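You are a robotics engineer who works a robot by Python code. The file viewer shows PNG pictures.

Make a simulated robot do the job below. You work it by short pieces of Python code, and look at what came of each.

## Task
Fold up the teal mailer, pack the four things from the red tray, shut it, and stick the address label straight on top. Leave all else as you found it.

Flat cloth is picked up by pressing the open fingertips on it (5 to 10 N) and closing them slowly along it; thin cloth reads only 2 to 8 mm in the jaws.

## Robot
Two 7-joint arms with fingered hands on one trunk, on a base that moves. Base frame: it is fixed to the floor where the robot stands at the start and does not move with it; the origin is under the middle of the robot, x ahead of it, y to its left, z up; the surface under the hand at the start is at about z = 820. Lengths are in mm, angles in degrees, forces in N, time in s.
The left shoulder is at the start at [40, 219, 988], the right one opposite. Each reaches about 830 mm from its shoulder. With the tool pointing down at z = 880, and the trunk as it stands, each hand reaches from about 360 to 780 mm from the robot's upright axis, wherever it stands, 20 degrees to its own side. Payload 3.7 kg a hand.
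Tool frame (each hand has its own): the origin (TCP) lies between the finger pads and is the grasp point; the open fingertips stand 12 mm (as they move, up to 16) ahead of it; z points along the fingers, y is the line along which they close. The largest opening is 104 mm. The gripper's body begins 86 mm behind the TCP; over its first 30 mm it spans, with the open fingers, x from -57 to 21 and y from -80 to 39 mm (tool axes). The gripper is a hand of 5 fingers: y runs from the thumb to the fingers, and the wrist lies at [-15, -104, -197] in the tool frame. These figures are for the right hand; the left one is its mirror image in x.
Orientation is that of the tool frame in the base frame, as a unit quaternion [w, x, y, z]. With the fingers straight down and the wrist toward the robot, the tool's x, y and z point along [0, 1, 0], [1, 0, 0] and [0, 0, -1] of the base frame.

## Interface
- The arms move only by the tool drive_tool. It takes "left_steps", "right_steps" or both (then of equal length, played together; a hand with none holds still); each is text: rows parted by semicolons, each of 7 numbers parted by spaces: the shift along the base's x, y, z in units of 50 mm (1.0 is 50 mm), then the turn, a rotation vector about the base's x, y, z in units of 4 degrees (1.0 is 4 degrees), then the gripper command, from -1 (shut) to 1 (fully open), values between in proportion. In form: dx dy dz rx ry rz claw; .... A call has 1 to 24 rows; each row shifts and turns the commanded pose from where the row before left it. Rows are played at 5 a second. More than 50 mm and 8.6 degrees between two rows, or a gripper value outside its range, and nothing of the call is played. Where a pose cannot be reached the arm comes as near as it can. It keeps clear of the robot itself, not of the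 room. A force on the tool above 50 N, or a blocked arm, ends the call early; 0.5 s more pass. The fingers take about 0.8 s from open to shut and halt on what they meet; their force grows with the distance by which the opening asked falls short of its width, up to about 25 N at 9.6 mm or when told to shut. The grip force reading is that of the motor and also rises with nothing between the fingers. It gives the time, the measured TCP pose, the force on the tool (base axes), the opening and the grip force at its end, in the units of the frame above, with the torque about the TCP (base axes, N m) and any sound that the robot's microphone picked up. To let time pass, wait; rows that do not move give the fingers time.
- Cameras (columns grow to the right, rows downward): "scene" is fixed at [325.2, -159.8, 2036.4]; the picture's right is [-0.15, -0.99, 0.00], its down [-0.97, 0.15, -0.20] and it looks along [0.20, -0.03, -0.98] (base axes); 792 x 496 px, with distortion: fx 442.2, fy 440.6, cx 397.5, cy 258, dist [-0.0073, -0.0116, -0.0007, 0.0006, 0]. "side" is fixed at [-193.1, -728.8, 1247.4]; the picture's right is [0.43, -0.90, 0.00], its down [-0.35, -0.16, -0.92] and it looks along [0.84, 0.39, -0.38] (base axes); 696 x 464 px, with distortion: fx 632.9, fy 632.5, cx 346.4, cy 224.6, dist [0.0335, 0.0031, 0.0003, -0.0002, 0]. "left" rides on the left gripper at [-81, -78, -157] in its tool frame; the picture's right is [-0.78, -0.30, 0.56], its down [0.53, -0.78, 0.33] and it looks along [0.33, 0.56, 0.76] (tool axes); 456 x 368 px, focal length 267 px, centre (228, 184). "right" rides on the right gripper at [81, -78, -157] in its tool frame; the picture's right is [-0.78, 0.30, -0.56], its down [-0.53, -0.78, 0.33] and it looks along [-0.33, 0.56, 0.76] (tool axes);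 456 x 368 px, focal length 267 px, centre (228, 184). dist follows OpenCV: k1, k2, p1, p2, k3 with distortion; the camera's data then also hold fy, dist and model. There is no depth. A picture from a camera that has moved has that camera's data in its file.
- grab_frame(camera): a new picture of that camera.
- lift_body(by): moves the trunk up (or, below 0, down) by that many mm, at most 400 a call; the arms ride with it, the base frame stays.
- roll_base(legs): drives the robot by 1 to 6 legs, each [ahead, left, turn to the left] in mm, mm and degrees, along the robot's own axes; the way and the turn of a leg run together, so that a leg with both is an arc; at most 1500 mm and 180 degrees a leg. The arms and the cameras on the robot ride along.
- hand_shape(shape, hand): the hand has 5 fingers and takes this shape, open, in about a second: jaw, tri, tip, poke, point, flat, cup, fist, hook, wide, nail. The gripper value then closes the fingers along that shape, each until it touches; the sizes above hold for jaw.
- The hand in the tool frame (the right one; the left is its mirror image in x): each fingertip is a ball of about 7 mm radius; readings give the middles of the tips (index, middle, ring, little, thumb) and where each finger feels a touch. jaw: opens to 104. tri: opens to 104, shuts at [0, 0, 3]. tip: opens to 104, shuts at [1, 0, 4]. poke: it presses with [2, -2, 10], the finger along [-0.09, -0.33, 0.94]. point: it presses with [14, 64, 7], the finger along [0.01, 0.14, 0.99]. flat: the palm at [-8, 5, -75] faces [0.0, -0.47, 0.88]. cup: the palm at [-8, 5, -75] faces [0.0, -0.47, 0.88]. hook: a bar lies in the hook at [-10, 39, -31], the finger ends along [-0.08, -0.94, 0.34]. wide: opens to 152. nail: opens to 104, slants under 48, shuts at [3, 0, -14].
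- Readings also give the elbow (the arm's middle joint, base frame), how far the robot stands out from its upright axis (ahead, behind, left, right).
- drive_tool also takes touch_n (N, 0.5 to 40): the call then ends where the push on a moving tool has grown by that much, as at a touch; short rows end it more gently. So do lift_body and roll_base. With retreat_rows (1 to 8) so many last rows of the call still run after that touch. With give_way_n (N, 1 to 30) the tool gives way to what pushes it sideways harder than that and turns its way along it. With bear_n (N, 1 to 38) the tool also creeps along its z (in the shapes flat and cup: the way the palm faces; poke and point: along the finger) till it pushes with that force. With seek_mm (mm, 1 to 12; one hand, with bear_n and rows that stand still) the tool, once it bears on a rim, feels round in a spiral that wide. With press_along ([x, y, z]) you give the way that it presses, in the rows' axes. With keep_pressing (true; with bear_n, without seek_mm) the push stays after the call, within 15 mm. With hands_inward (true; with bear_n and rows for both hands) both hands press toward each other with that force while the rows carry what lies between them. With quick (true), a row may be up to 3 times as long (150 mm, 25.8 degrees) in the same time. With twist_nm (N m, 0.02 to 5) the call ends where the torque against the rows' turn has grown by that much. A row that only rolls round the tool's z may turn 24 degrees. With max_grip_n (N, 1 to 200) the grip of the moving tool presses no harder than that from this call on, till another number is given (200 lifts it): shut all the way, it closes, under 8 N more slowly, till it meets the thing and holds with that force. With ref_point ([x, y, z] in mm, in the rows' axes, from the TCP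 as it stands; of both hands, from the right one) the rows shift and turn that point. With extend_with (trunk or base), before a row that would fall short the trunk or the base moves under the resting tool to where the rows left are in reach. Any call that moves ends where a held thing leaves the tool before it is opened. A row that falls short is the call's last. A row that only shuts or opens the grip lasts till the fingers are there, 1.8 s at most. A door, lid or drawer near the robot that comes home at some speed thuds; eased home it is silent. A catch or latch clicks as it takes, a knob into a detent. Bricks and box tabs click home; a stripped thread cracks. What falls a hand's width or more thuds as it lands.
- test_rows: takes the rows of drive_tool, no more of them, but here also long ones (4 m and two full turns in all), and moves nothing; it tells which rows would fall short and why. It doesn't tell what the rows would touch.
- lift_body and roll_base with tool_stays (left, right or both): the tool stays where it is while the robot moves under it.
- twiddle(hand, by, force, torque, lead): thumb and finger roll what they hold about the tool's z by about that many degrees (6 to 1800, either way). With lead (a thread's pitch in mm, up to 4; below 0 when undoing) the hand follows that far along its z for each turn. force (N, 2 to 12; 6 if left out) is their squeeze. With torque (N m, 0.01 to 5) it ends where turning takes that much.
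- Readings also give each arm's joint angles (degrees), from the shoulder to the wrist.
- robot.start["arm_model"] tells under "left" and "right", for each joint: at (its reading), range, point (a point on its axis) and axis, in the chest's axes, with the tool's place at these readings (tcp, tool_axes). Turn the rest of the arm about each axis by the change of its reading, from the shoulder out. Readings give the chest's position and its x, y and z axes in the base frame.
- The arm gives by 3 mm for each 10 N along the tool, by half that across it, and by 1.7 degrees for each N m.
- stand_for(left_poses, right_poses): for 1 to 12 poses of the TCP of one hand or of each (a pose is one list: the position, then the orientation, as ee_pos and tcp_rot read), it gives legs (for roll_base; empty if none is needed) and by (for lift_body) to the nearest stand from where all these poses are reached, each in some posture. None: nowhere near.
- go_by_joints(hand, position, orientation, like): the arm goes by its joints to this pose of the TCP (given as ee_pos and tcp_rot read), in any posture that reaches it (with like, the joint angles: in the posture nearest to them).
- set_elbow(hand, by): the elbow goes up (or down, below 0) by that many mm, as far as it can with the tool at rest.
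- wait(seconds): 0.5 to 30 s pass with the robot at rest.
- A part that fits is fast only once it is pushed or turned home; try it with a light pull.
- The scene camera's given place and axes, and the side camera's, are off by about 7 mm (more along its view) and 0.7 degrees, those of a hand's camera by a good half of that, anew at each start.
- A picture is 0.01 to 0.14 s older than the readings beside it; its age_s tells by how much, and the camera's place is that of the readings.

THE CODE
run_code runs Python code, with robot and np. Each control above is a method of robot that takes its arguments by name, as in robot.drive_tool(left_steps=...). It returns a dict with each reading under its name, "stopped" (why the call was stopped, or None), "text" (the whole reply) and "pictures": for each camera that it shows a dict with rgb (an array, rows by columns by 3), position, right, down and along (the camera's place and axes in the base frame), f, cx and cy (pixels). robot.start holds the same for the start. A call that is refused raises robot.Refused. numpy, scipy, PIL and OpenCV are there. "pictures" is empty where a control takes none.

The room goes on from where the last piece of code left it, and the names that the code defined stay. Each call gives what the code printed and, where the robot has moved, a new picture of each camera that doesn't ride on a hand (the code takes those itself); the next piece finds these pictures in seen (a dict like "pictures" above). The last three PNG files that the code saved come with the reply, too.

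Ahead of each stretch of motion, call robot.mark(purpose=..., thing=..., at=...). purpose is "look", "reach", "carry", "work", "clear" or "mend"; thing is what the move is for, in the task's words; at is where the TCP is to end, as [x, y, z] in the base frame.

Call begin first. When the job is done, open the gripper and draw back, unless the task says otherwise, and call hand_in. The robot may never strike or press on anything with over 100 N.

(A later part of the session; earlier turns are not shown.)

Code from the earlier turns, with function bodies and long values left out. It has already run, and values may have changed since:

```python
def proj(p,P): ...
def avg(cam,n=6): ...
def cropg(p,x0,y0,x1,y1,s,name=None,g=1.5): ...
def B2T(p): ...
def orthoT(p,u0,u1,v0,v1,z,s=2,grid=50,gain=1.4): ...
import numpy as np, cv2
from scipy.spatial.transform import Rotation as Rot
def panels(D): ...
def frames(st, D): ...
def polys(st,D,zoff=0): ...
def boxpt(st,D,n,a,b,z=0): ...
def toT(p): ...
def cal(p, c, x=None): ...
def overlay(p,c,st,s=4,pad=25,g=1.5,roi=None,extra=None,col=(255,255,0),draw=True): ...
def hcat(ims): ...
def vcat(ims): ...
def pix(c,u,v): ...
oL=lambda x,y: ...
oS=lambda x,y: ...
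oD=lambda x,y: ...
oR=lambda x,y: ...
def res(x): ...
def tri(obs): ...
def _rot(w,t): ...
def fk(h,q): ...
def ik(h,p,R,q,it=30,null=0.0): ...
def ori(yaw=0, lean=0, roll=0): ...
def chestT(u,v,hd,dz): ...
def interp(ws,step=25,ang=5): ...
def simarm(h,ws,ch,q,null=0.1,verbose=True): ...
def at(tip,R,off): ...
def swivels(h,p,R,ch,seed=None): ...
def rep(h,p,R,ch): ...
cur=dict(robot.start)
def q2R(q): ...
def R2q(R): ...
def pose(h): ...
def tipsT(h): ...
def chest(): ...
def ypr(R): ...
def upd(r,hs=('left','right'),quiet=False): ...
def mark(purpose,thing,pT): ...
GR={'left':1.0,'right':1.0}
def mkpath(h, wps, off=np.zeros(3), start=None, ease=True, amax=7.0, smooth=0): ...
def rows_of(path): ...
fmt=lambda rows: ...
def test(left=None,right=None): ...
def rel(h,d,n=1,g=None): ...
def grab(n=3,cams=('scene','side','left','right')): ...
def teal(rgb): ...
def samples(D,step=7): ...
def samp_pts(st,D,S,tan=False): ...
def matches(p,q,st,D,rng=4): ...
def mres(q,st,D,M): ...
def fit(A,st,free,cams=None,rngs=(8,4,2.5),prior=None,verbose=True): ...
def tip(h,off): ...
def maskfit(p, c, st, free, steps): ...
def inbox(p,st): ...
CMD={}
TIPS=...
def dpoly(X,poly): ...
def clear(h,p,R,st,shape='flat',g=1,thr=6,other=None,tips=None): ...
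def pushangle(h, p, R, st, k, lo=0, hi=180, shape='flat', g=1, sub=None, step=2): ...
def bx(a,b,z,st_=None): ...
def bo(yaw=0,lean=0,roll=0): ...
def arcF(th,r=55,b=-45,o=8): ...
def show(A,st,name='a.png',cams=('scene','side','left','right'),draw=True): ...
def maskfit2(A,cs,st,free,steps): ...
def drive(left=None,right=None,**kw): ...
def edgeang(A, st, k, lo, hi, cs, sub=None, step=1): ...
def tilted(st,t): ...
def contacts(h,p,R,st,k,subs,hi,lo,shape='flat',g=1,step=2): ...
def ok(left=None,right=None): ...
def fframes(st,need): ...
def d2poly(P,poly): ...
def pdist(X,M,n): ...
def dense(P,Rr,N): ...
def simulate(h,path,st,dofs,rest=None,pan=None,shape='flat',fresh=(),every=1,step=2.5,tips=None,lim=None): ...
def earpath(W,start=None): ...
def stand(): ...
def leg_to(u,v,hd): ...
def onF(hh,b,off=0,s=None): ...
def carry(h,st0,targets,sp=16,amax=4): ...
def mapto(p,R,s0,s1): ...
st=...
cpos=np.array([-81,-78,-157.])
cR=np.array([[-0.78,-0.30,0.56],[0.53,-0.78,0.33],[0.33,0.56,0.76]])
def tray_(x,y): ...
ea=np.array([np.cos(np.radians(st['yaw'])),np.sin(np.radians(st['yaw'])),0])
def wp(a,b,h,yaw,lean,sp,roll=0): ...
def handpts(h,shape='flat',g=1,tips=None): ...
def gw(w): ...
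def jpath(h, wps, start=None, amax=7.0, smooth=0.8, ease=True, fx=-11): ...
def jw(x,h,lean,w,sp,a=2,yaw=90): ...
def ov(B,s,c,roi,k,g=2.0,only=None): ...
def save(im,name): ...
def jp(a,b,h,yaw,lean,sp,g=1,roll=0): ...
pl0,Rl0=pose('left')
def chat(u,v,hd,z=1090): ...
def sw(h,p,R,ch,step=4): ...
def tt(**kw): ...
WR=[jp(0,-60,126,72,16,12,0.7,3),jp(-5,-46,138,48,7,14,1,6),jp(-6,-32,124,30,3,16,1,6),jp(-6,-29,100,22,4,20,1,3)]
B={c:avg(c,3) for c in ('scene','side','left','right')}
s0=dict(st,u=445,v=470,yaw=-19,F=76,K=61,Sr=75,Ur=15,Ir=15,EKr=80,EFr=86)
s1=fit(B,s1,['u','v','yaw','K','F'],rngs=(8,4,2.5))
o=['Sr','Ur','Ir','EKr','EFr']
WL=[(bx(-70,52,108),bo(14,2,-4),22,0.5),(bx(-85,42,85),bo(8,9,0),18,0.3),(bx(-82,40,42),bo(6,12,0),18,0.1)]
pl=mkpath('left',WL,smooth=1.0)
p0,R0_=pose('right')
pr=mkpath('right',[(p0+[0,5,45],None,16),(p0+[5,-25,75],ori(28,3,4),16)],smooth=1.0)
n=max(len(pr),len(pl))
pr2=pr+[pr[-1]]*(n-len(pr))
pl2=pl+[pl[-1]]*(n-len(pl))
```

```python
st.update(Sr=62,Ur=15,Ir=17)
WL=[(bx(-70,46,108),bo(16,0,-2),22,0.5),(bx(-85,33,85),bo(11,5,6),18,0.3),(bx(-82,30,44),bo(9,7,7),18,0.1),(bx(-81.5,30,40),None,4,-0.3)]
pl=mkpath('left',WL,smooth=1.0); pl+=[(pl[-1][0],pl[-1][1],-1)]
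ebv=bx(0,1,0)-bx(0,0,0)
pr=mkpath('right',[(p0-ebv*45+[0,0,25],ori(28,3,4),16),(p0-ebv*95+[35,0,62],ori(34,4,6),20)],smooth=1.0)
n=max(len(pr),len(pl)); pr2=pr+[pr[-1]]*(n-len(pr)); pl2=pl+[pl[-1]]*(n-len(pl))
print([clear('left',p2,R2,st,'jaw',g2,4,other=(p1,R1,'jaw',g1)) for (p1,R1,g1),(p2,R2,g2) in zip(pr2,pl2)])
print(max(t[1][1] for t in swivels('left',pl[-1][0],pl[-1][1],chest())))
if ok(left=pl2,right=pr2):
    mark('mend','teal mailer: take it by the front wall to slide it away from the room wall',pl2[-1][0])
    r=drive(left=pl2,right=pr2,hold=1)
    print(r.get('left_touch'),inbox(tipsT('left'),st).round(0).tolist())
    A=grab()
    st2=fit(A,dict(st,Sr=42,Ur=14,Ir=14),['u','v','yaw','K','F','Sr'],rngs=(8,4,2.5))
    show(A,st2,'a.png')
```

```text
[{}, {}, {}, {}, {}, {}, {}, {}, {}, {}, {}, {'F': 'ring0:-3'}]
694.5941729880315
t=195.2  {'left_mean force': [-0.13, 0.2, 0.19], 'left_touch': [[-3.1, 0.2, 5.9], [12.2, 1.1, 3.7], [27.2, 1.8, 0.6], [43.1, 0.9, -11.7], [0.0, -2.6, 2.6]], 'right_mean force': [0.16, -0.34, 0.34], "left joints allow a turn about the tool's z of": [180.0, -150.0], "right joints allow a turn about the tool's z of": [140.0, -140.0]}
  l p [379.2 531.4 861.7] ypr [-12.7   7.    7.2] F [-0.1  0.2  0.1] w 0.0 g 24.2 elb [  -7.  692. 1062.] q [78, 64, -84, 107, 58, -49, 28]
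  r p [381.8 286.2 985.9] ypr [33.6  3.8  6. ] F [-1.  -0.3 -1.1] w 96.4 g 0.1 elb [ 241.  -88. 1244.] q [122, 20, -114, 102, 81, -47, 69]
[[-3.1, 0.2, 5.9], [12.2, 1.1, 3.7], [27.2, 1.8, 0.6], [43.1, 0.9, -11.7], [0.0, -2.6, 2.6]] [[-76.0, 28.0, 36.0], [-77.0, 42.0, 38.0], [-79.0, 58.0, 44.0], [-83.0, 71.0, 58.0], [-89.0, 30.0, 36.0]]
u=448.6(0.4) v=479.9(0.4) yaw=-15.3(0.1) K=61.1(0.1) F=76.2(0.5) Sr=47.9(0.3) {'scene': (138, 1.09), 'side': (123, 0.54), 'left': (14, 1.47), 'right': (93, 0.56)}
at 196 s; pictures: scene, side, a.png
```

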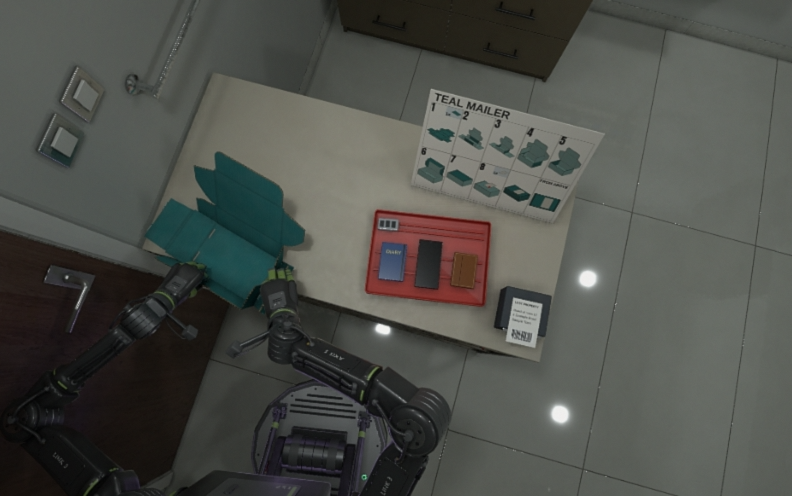

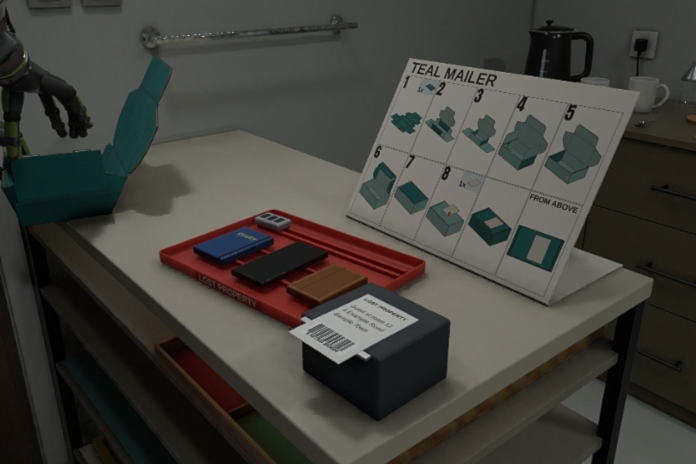

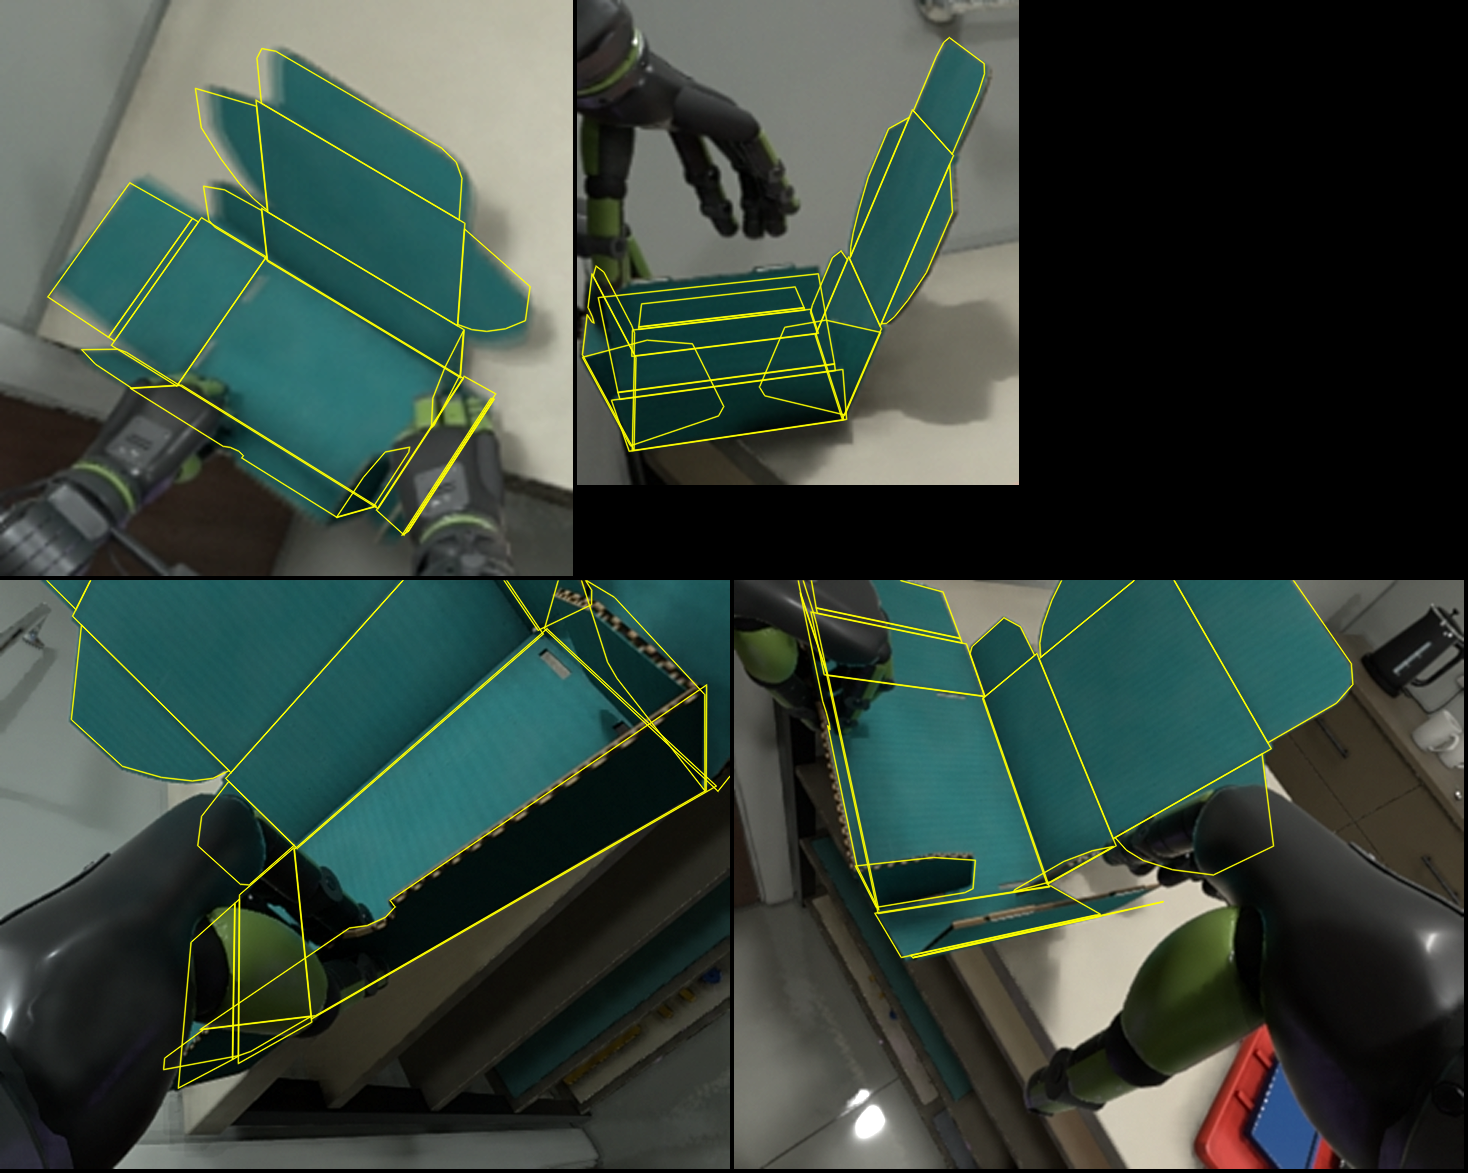

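```python
s_=stand(); leg=leg_to(s_[0]+62,s_[1]-4,s_[2]); print(leg)
mark('mend','teal mailer: slide it back onto the table and to the right',pose('left')[0]+[62,-4,0])
r=robot.roll_base(legs=[leg]); upd(r); CMD['left']=None; CMD['right']=None
A=grab()
st2=fit(A,dict(st,u=510,v=478,yaw=-13,Sr=48,Ur=18,Ir=18),['u','v','yaw'],cams=['scene'],rngs=(12,6,3),prior={'u':30,'v':30})
st2=fit(A,st2,['u','v','yaw','K','F','Sr'],rngs=(6,4,2.5))
print(stand(),inbox(pose('left')[0],st2))
show(A,st2,'a.png')
```

```text
[60.33773025404712, -14.81074973760095, 0.0]
t=197.2  {'left_touch': [[-7.0, 1.2, 5.5], [10.4, 0.4, 3.2], [27.3, -0.2, 0.5], [42.0, -0.5, -12.3], [-1.1, -1.8, 2.5]]}
  l p [442.5 527.8 862.2] ypr [-12.5   7.2   7. ] F [1.1 0.1 0.8] w 0.0 g 24.6 elb [  54.  685. 1063.] q [78, 64, -84, 107, 58, -49, 28]
  r p [443.6 284.1 986.1] ypr [34.1  4.1  6. ] F [ 0.3 -0.1  0. ] w 96.4 g 0.1 elb [ 304.  -90. 1245.] q [122, 20, -114, 102, 81, -46, 69]
u=513.9(0.4) v=483.3(0.5) yaw=-11.7(0.2) {'scene': (184, 0.5)}
u=511.5(0.3) v=482.6(0.4) yaw=-11.8(0.1) K=60.9(0.1) F=79.7(1.2) Sr=45.0(0.3) {'scene': (186, 0.27), 'side': (129, 0.55), 'left': (35, 0.39), 'right': (113, 0.56)}
[-49.9 166.9  10. ] [[-76.7  30.2  40.2]]
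at 198 s; pictures: scene, side, a.png
```

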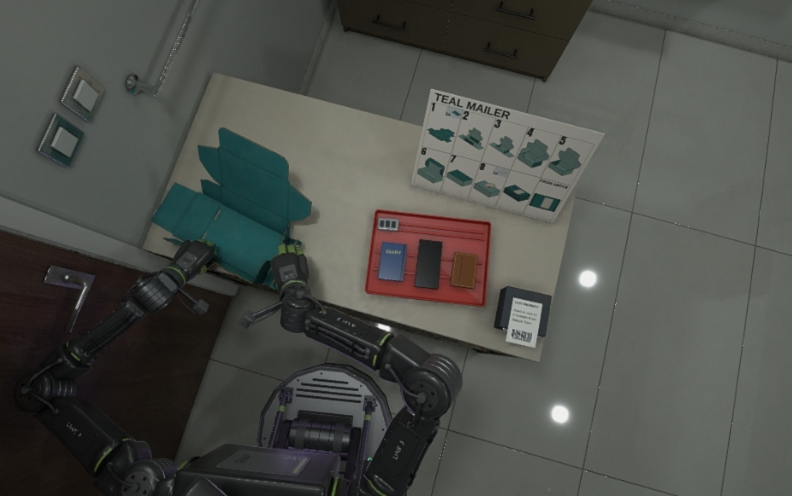

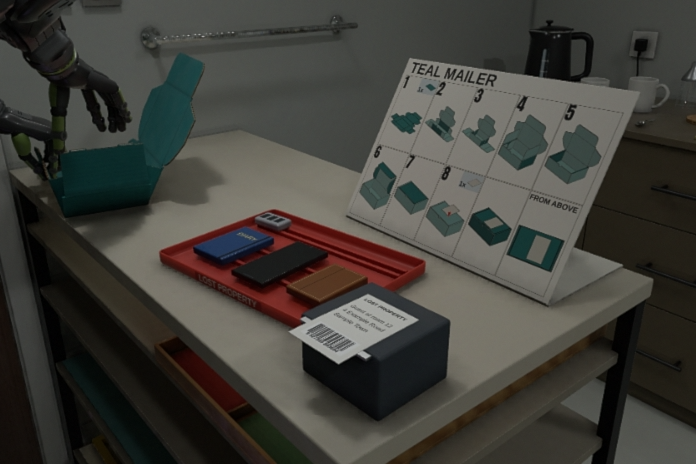

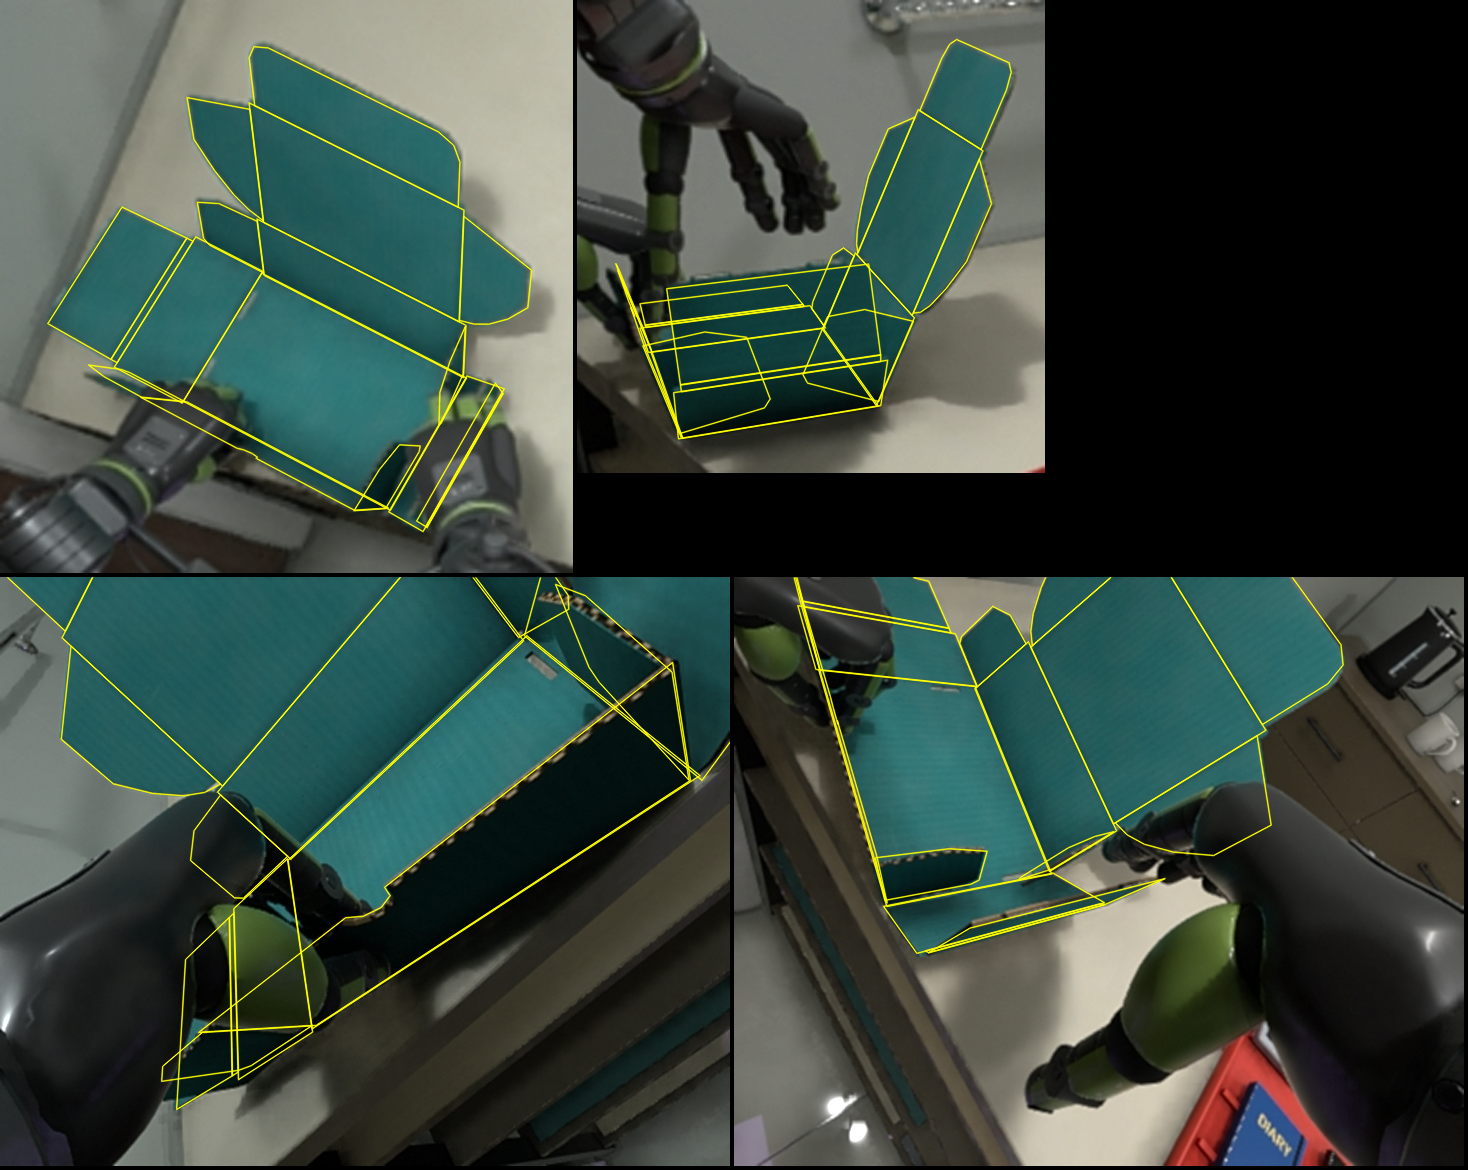

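```python
st.update({k:st2[k] for k in('u','v','yaw','K','F')},Sr=45,Ur=19,Ir=19)
pl0,Rl0=pose('left'); sN=dict(st,u=510,v=370,yaw=-3)
Rz=Rot.from_euler('z',sN['yaw']-st['yaw'],degrees=True).as_matrix()
c0=np.array([st['u'],st['v'],0]); c1=np.array([sN['u'],sN['v'],0])
p1=c1+Rz@(pl0-c0); R1=Rz@Rl0
pa=mkpath('left',[(p1,R1,16,-1)])
def bN(a,b,h): return bx(a,b,h,sN)
def oN(y,l,r=0): return ori(y+sN['yaw'],l,r)
GR['left']=0.0
pb=mkpath('left',[(p1+[0,0,50],R1,24,0.3),(bN(-55,75,116),oN(3,-1,-2),28,0.8),(bN(-20,120,116),oN(5,-7,-9),28,1),(bN(8,138,104),oN(6,-12,-13),22,1)],start=(p1,R1),smooth=0.8)
GR['left']=-1
pl=pa+[pa[-1],(p1,R1,0.0)]+pb[1:]
p0,R0_=pose('right')
pr=mkpath('right',[(bN(-80,-50,135),oN(16,4,9),14,0.6),(bN(-80,-24,104),oN(3,6,9),14,0.2)],smooth=1.0)
pr=[pr[0]]*(len(pl)-len(pr)+1)+pr; pl=pl+[pl[-1]]
print(len(pl),ok(left=pl,right=pr))
for i,((p1_,R1_,g1),(p2,R2,g2)) in enumerate(zip(pr,pl)):
    if i>=len(pa)-3: print(i,clear('right',p1_,R1_,sN,'jaw',g1,10,other=(p2,R2,'jaw',g2)),'|',inbox(p2,sN)[0].round(0),clear('left',p2,R2,sN,'jaw',g2,5))
print(tt(right=mkpath('right',[(bN(-80,-50,135),oN(16,4,9),24),(bN(-80,-24,104),oN(3,6,9),24),(bN(-76,-24,15),oN(1,6,6),24),(bN(-73,-24,8),oN(1,-8,6),24)])))
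```

```text
22 True
7 {} | [-77.  53.  40.] {'F': 'thumb0:-1'}
8 {} | [-77.  38.  40.] {'F': 'thumb0:-1'}
9 {} | [-77.  30.  40.] {'F': 'thumb0:-1'}
10 {} | [-77.  30.  40.] {'F': 'thumb0:-1'}
11 {} | [-77.  30.  40.] {}
12 {} | [-77.  30.  52.] {}
13 {} | [-76.  31.  75.] {}
14 {'other': 'cam-cam:39'} | [-72.  40.  93.] {}
15 {'other': 'cam-cam:21'} | [-63.  59. 107.] {}
16 {'other': 'cam-cam:32'} | [-50.  81. 114.] {}
17 {} | [-34. 102. 116.] {}
18 {} | [-17. 120. 113.] {}
19 {} | [ -0. 133. 108.] {}
20 {} | [  8. 138. 104.] {}
21 {} | [  8. 138. 104.] {}
every row is in reach
at 200 s; pictures: scene, side
```

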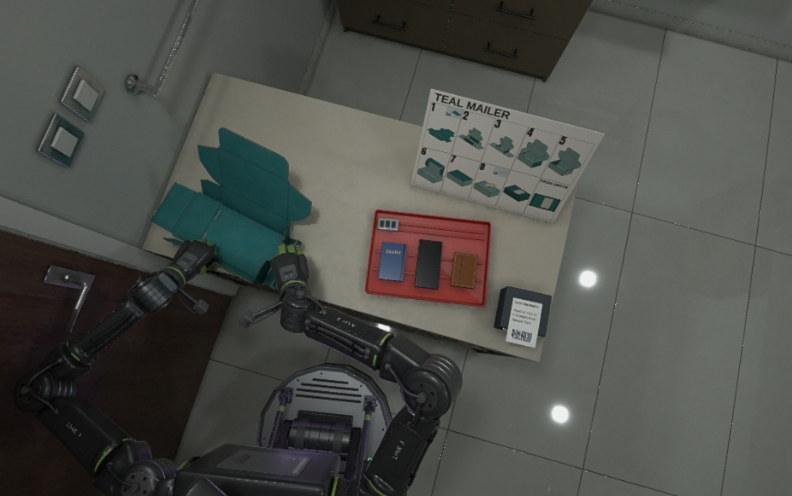

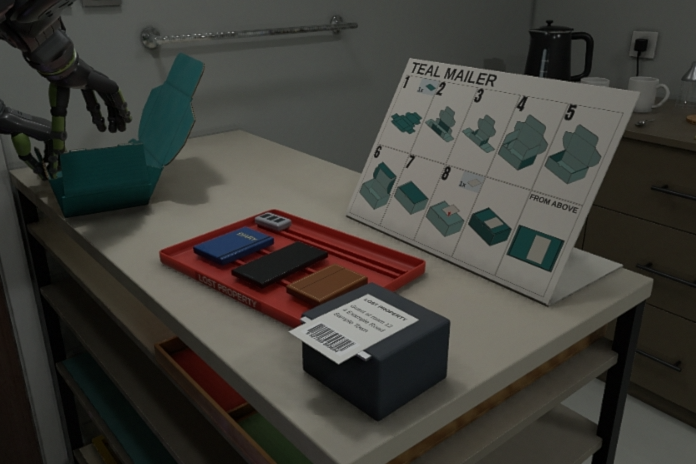

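```python
GR['left']=0.0
pb=mkpath('left',[(bN(-77,52,85),oN(1,5,2),26,0.3),(bN(-55,90,116),oN(3,-1,-4),28,0.8),(bN(-20,124,115),oN(5,-7,-10),28,1),(bN(8,138,104),oN(6,-12,-13),22,1)],start=(p1,R1),smooth=0.8)
GR['left']=-1
pl=pa+[pa[-1],(p1,R1,0.0)]+pb[1:]
pr=mkpath('right',[(bN(-80,-50,135),oN(16,4,9),14,0.6),(bN(-80,-24,104),oN(3,6,9),14,0.2)],smooth=1.0)
pr=[pr[0]]*(len(pl)-len(pr)+2)+pr; pl=pl+[pl[-1]]*2
print(len(pl),[clear('right',a[0],a[1],sN,'jaw',a[2],10,other=(b[0],b[1],'jaw',b[2])) for a,b in list(zip(pr,pl))[8:]])
if ok(left=pl,right=pr):
    mark('mend','teal mailer: slide it to the right, then change hands',p1)
    r=drive(left=pl,right=pr)
    r=robot.hand_shape(shape='wide',hand='left'); upd(r,hs=('left',)); GR['left']=1
    print(cur['left_fingertips'])
    A=grab()
    st2=fit(A,dict(sN,F=77),['u','v','yaw'],cams=['scene'],rngs=(12,6,3),prior={'u':30,'v':30})
    st2=fit(A,st2,['u','v','yaw','K','F','Sr'],rngs=(6,4,2.5))
    show(A,st2,'a.png')
```

```text
23 [{}, {}, {}, {}, {}, {}, {}, {}, {}, {}, {}, {}, {}, {}, {}]
t=208.0  {"left joints allow a turn about the tool's z of": [50.0, -90.0], "right joints allow a turn about the tool's z of": [80.0, -60.0]}
  l p [524.5 506.6 926.2] ypr [  2.9 -12.1 -12.9] F [ 0.2 -0.  -0.7] w 101.6 g 0.1 elb [ 174.  617. 1076.] q [86, 40, -73, 66, 83, -74, 24]
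  r p [427.7 350.7 924.4] ypr [-0.1  6.   9.1] F [-0.3 -0.3 -0.1] w 61.9 g 0.1 elb [ 306.   35. 1224.] q [117, -2, -115, 95, 69, -68, 118]
t=208.9  {}
  l p [524.4 506.7 926.5] ypr [  2.9 -12.  -12.8] F [ 0.2 -0.5 -0.4] w 151.1 g 0.0 elb [ 174.  617. 1076.] q [86, 40, -73, 66, 83, -74, 24]
[[-5.7, 81.9, -13.6], [12.5, 80.5, -12.2], [27.5, 79.4, -14.1], [45.6, 75.9, -36.7], [-1.1, -82.9, -13.6]]
u=510.4(0.3) v=375.3(0.5) yaw=-2.1(0.1) {'scene': (231, 0.47)}
u=509.1(0.3) v=373.5(0.3) yaw=-2.2(0.1) K=60.5(0.1) F=77.2(0.4) Sr=50.3(0.5) {'scene': (230, 0.27), 'side': (131, 0.29), 'left': (55, 0.54), 'right': (43, 0.87)}
at 209 s; pictures: scene, side, a.png
```

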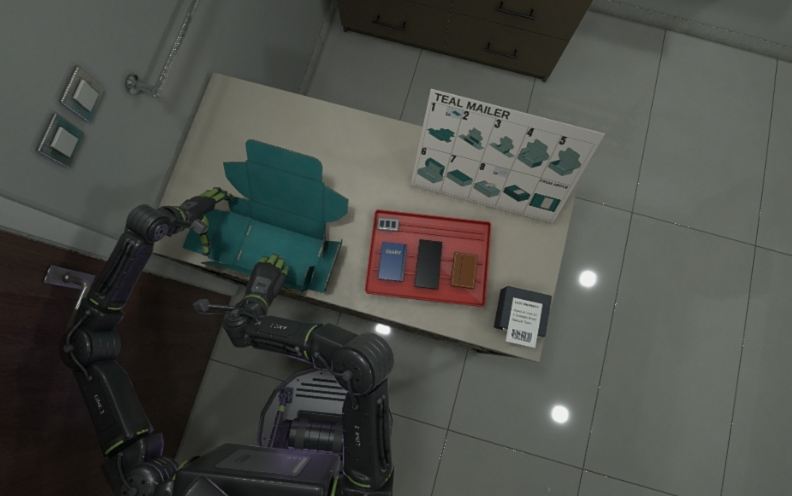

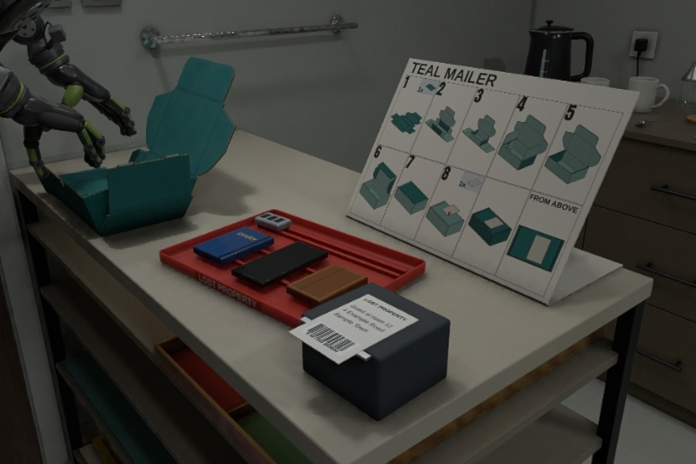

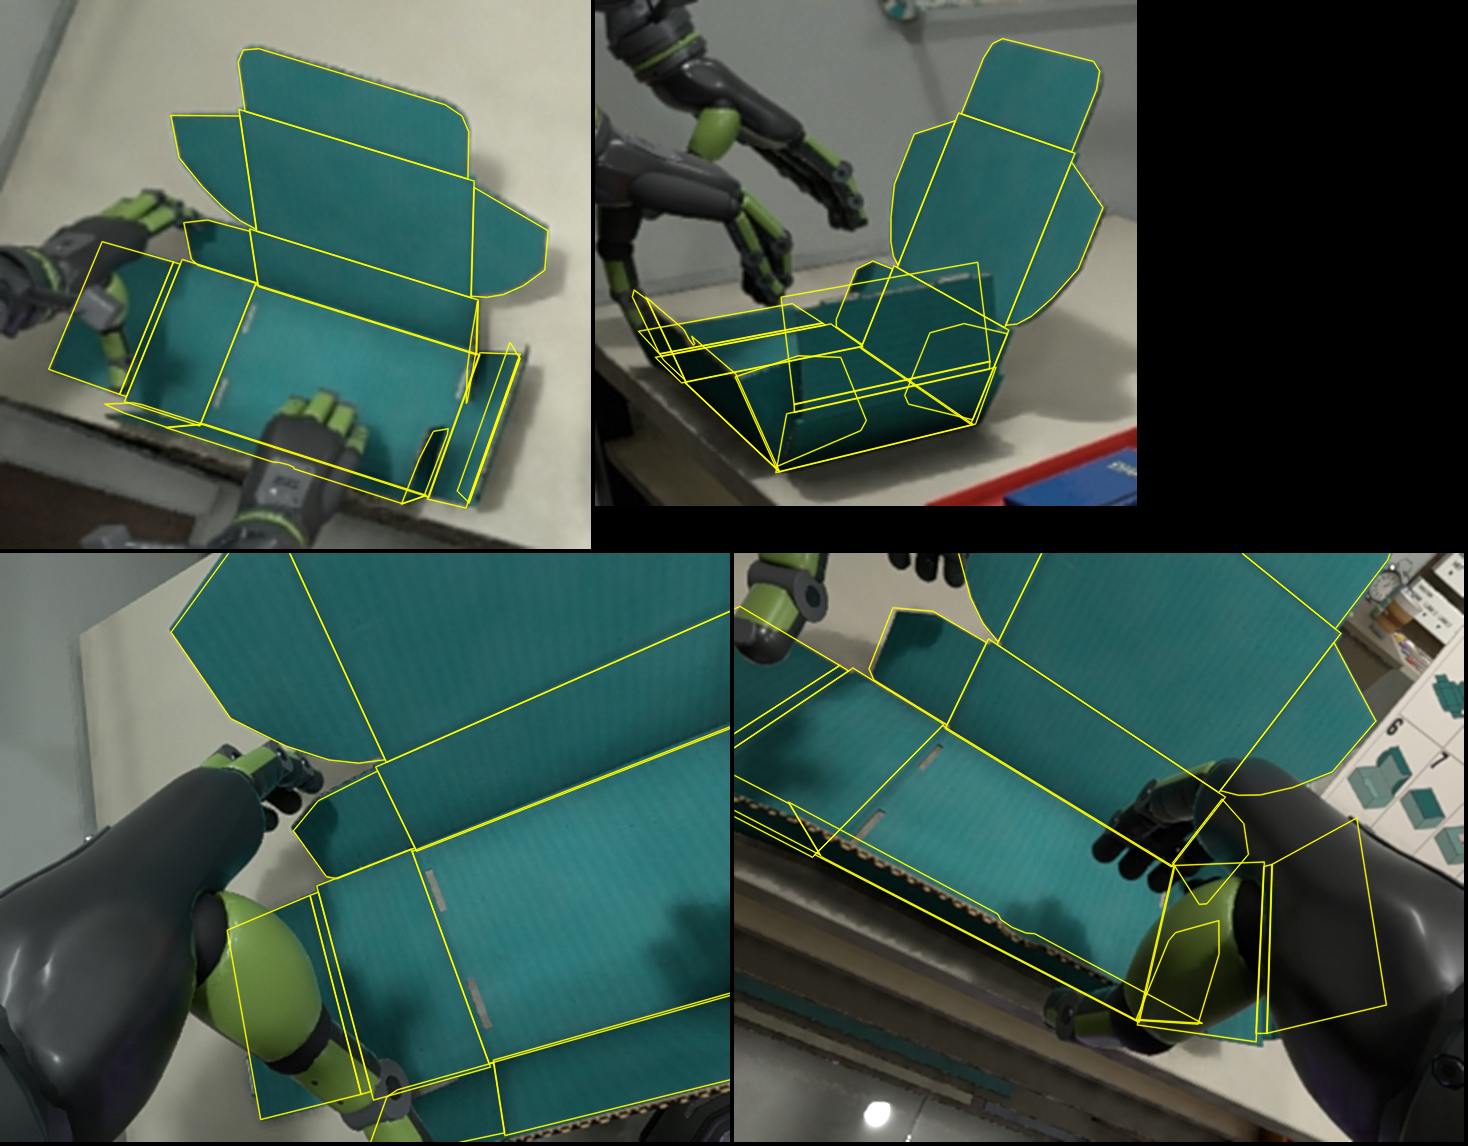

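```python
st.update({k:st2[k] for k in('u','v','yaw','K','F')},Sr=45,Ur=18,Ir=18,F=76.5)
TIPS['wide']=(np.array(cur['left_fingertips'])*[-1,1,1]).tolist(); TIPS['wide0']=TIPS['jaw0']
pr=mkpath('right',[(bx(-81,-24,60),bo(1,7,6),22,0.1),(bx(-77,-24,22),bo(0,7,5),18,-0.3),(bx(-76,-24,17),None,4,-0.5)],smooth=0.8)
pr+=[(pr[-1][0],pr[-1][1],-1)]
print([clear('right',a[0],a[1],st,'jaw',a[2],3) for a in pr])
if ok(right=pr):
    mark('reach','teal mailer: front wall, to hold it upright',pr[-1][0])
    r=drive(right=pr)
    print(r.get('right_touch'))
    p,R=pose('right'); piv=R@[0,0,3]
    path=[(p,R,-1)]*6
    for f in(0.25,0.5,0.75,1):
        Rn=bo(0,7-15*f,5); path.append((p+piv+(bx(3,0,0)-bx(0,0,0))*f-Rn@[0,0,3],Rn,-1))
    mark('work','teal mailer: hold it down with the front wall upright',path[-1][0]-[0,0,6])
    r=drive(right=path,hold=3,bear_n=18,press_along=[0,0,-1],keep_pressing=True)
    print(inbox(tipsT('right'),st).round(0).tolist())
    A=grab()
    st2=fit(A,dict(st,F=88),['u','v','yaw','K','F'],rngs=(8,4,2.5))
    show(A,st2,'a.png')
```

```text
[{}, {}, {}, {}, {}, {}, {}, {}, {'F': 'mid0:-2'}]
t=212.1  {'right_touch': [[7.2, 0.1, 5.4], [-10.7, -0.4, 3.6], [-27.0, -1.6, 1.0], [-42.3, -3.3, -11.2], [-0.5, -2.7, 2.1]], "right joints allow a turn about the tool's z of": [60.0, -70.0]}
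  r p [432.9 350.9 839.7] ypr [-1.9  6.9  4.8] F [-0.1  0.2  0.7] w 0.0 g 25.2 elb [ 337.   40. 1108.] q [94, -3, -107, 89, 50, -83, 114]
[[7.2, 0.1, 5.4], [-10.7, -0.4, 3.6], [-27.0, -1.6, 1.0], [-42.3, -3.3, -11.2], [-0.5, -2.7, 2.1]]
t=214.7  {'left_mean force': [-0.02, 0.22, 0.03], 'right_mean force': [-1.94, -0.61, 17.51], 'right_still pressing with': 18, 'right_touch': [[4.4, 0.4, 4.3], [-11.7, -1.8, 3.1], [-26.9, -1.2, 0.2], [-42.7, -4.2, -12.0], [-0.2, -4.1, 2.1]], "right joints allow a turn about the tool's z of": [50.0, -130.0]}
  r p [436.7 352.4 837.4] ypr [-2.3 -7.6  5.2] F [-0.3 -1.1 16.7] w 0.0 g 24.5 elb [ 338.   32. 1094.] q [91, -1, -100, 80, 62, -78, 100]
[[-68.0, -19.0, 11.0], [-67.0, -36.0, 12.0], [-68.0, -51.0, 13.0], [-69.0, -68.0, 23.0], [-80.0, -24.0, 14.0]]
u=506.9(0.2) v=371.0(0.3) yaw=-4.9(0.1) K=60.7(0.1) F=90.7(0.3) {'scene': (250, 0.39), 'side': (132, 0.39), 'left': (58, 0.41), 'right': (17, 0.89)}
at 215 s; pictures: scene, side, a.png
```

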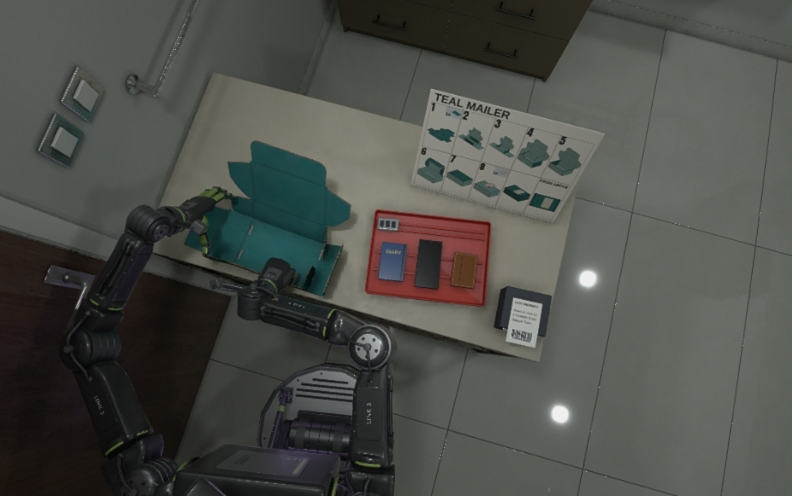

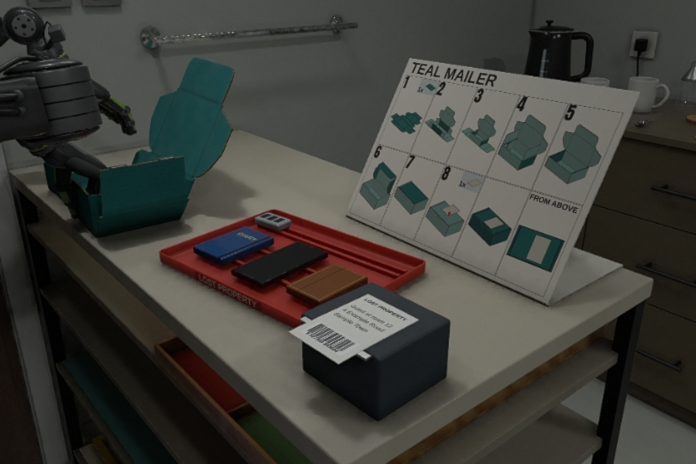

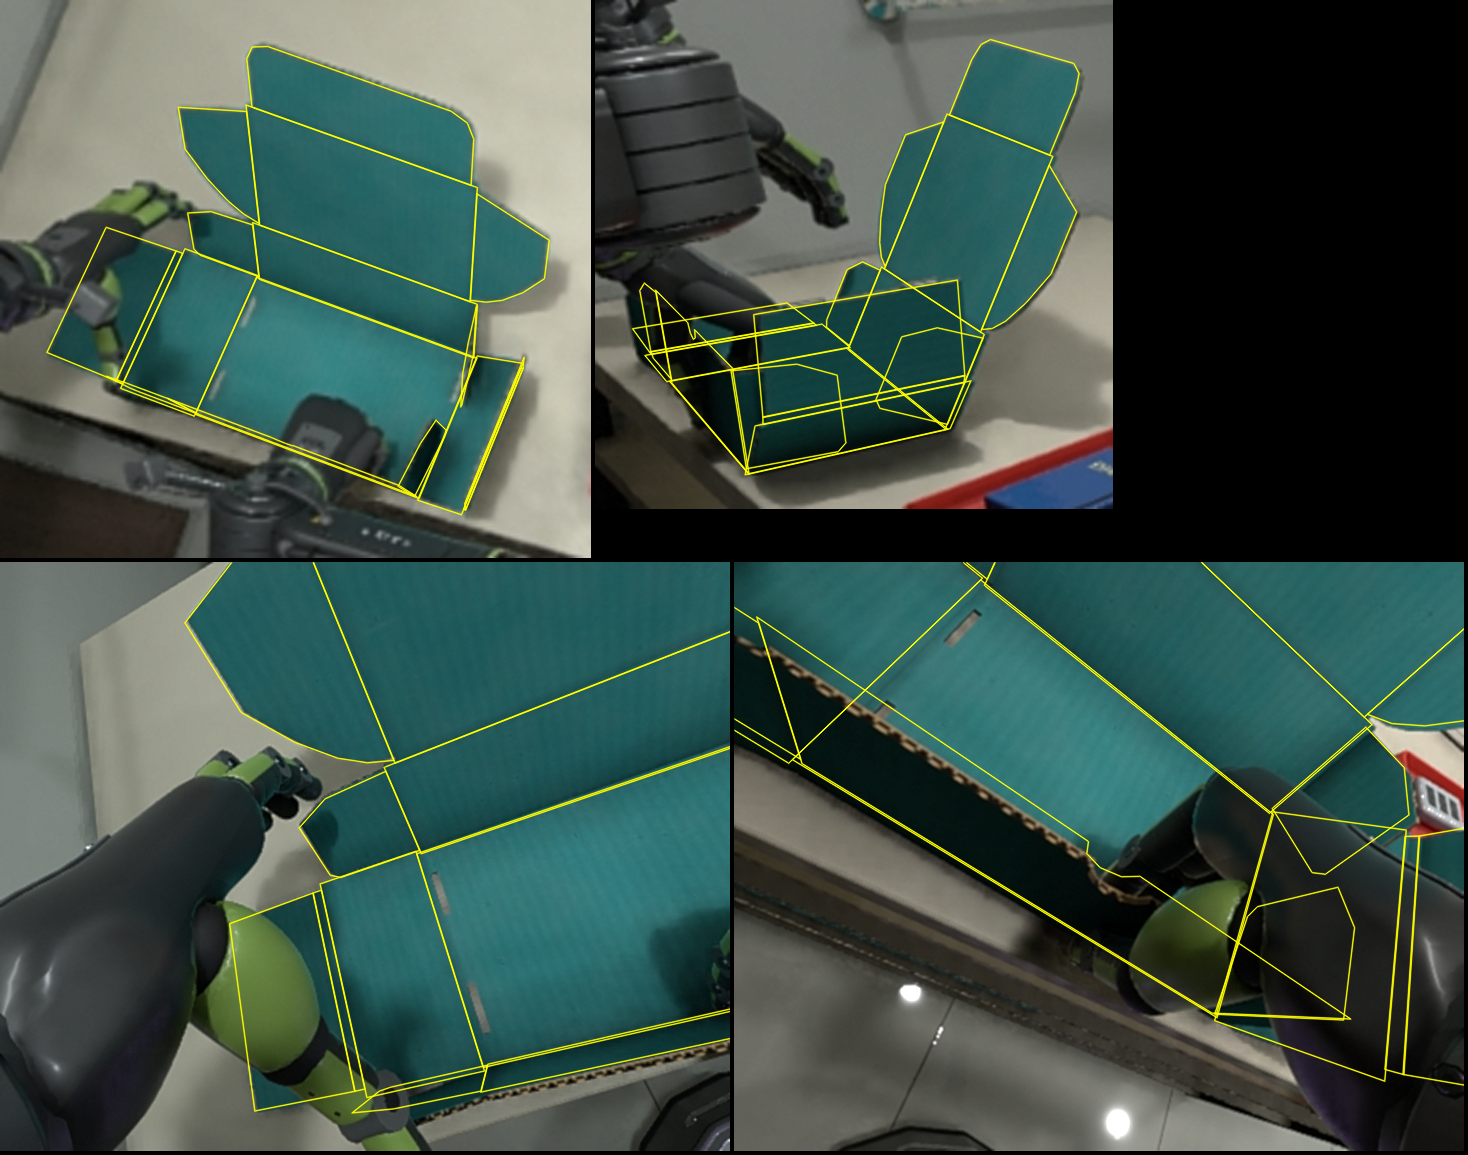

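```python
st.update({k:st2[k] for k in('u','v','yaw','K')})
B={c:avg(c,3) for c in ('scene','side','left','right')}
edgeang(B,st,'F',78,95,['left','right','side'],sub=['F','EFl'],step=0.5)
im=cropg(B['left'],110,90,230,190,8,None,1.8).copy()
def pj(X):
    d=cR@(np.array(X,float)-cpos); return ((228+267*d[0]/d[2]+.5-110)*8,(184+267*d[1]/d[2]+.5-90)*8)
for y in range(40,100,10):
    for z in range(-70,0,10):
        c=tuple(int(v) for v in pj([-14,y,z])); cv2.circle(im,c,2,(255,255,0),-1)
        if y in(60,80) and z in(-60,-40,-20): cv2.putText(im,'%d,%d'%(y,z),c,0,0.4,(255,255,255),1)
im2=cropg(B['side'],60,70,150,150,10,None,2).copy(); q=cal(B['side'],'side'); p,R=pose('left')
for y in range(20,100,10):
    for z in range(-90,0,10):
        uv=proj(q,(p+R@[-14,y,z])[None])[0]; c=(int((uv[0]-60+.5)*10),int((uv[1]-70+.5)*10)); cv2.circle(im2,c,2,(255,255,0),-1)
        if y in(40,60,80) and z in(-60,-40,-20): cv2.putText(im2,'%d,%d'%(y,z),c,0,0.4,(255,255,255),1)
for t in tipsT('left'):
    uv=proj(q,t[None])[0]; cv2.circle(im2,(int((uv[0]-60+.5)*10),int((uv[1]-70+.5)*10)),4,(255,0,0),-1)
save(hcat([im,im2]),'a.png'); print(cur['left_fingertips'])
```

```text
F {'left': (91.0, 1.31), 'right': (88.5, 2.07), 'side': (89.0, 1.34)}
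[[-5.3, 81.6, -14.9], [11.7, 82.9, -13.4], [28.5, 82.6, -17.4], [45.1, 76.3, -37.2], [0.6, -84.0, -14.8]]
at 215 s; pictures: a.png
```

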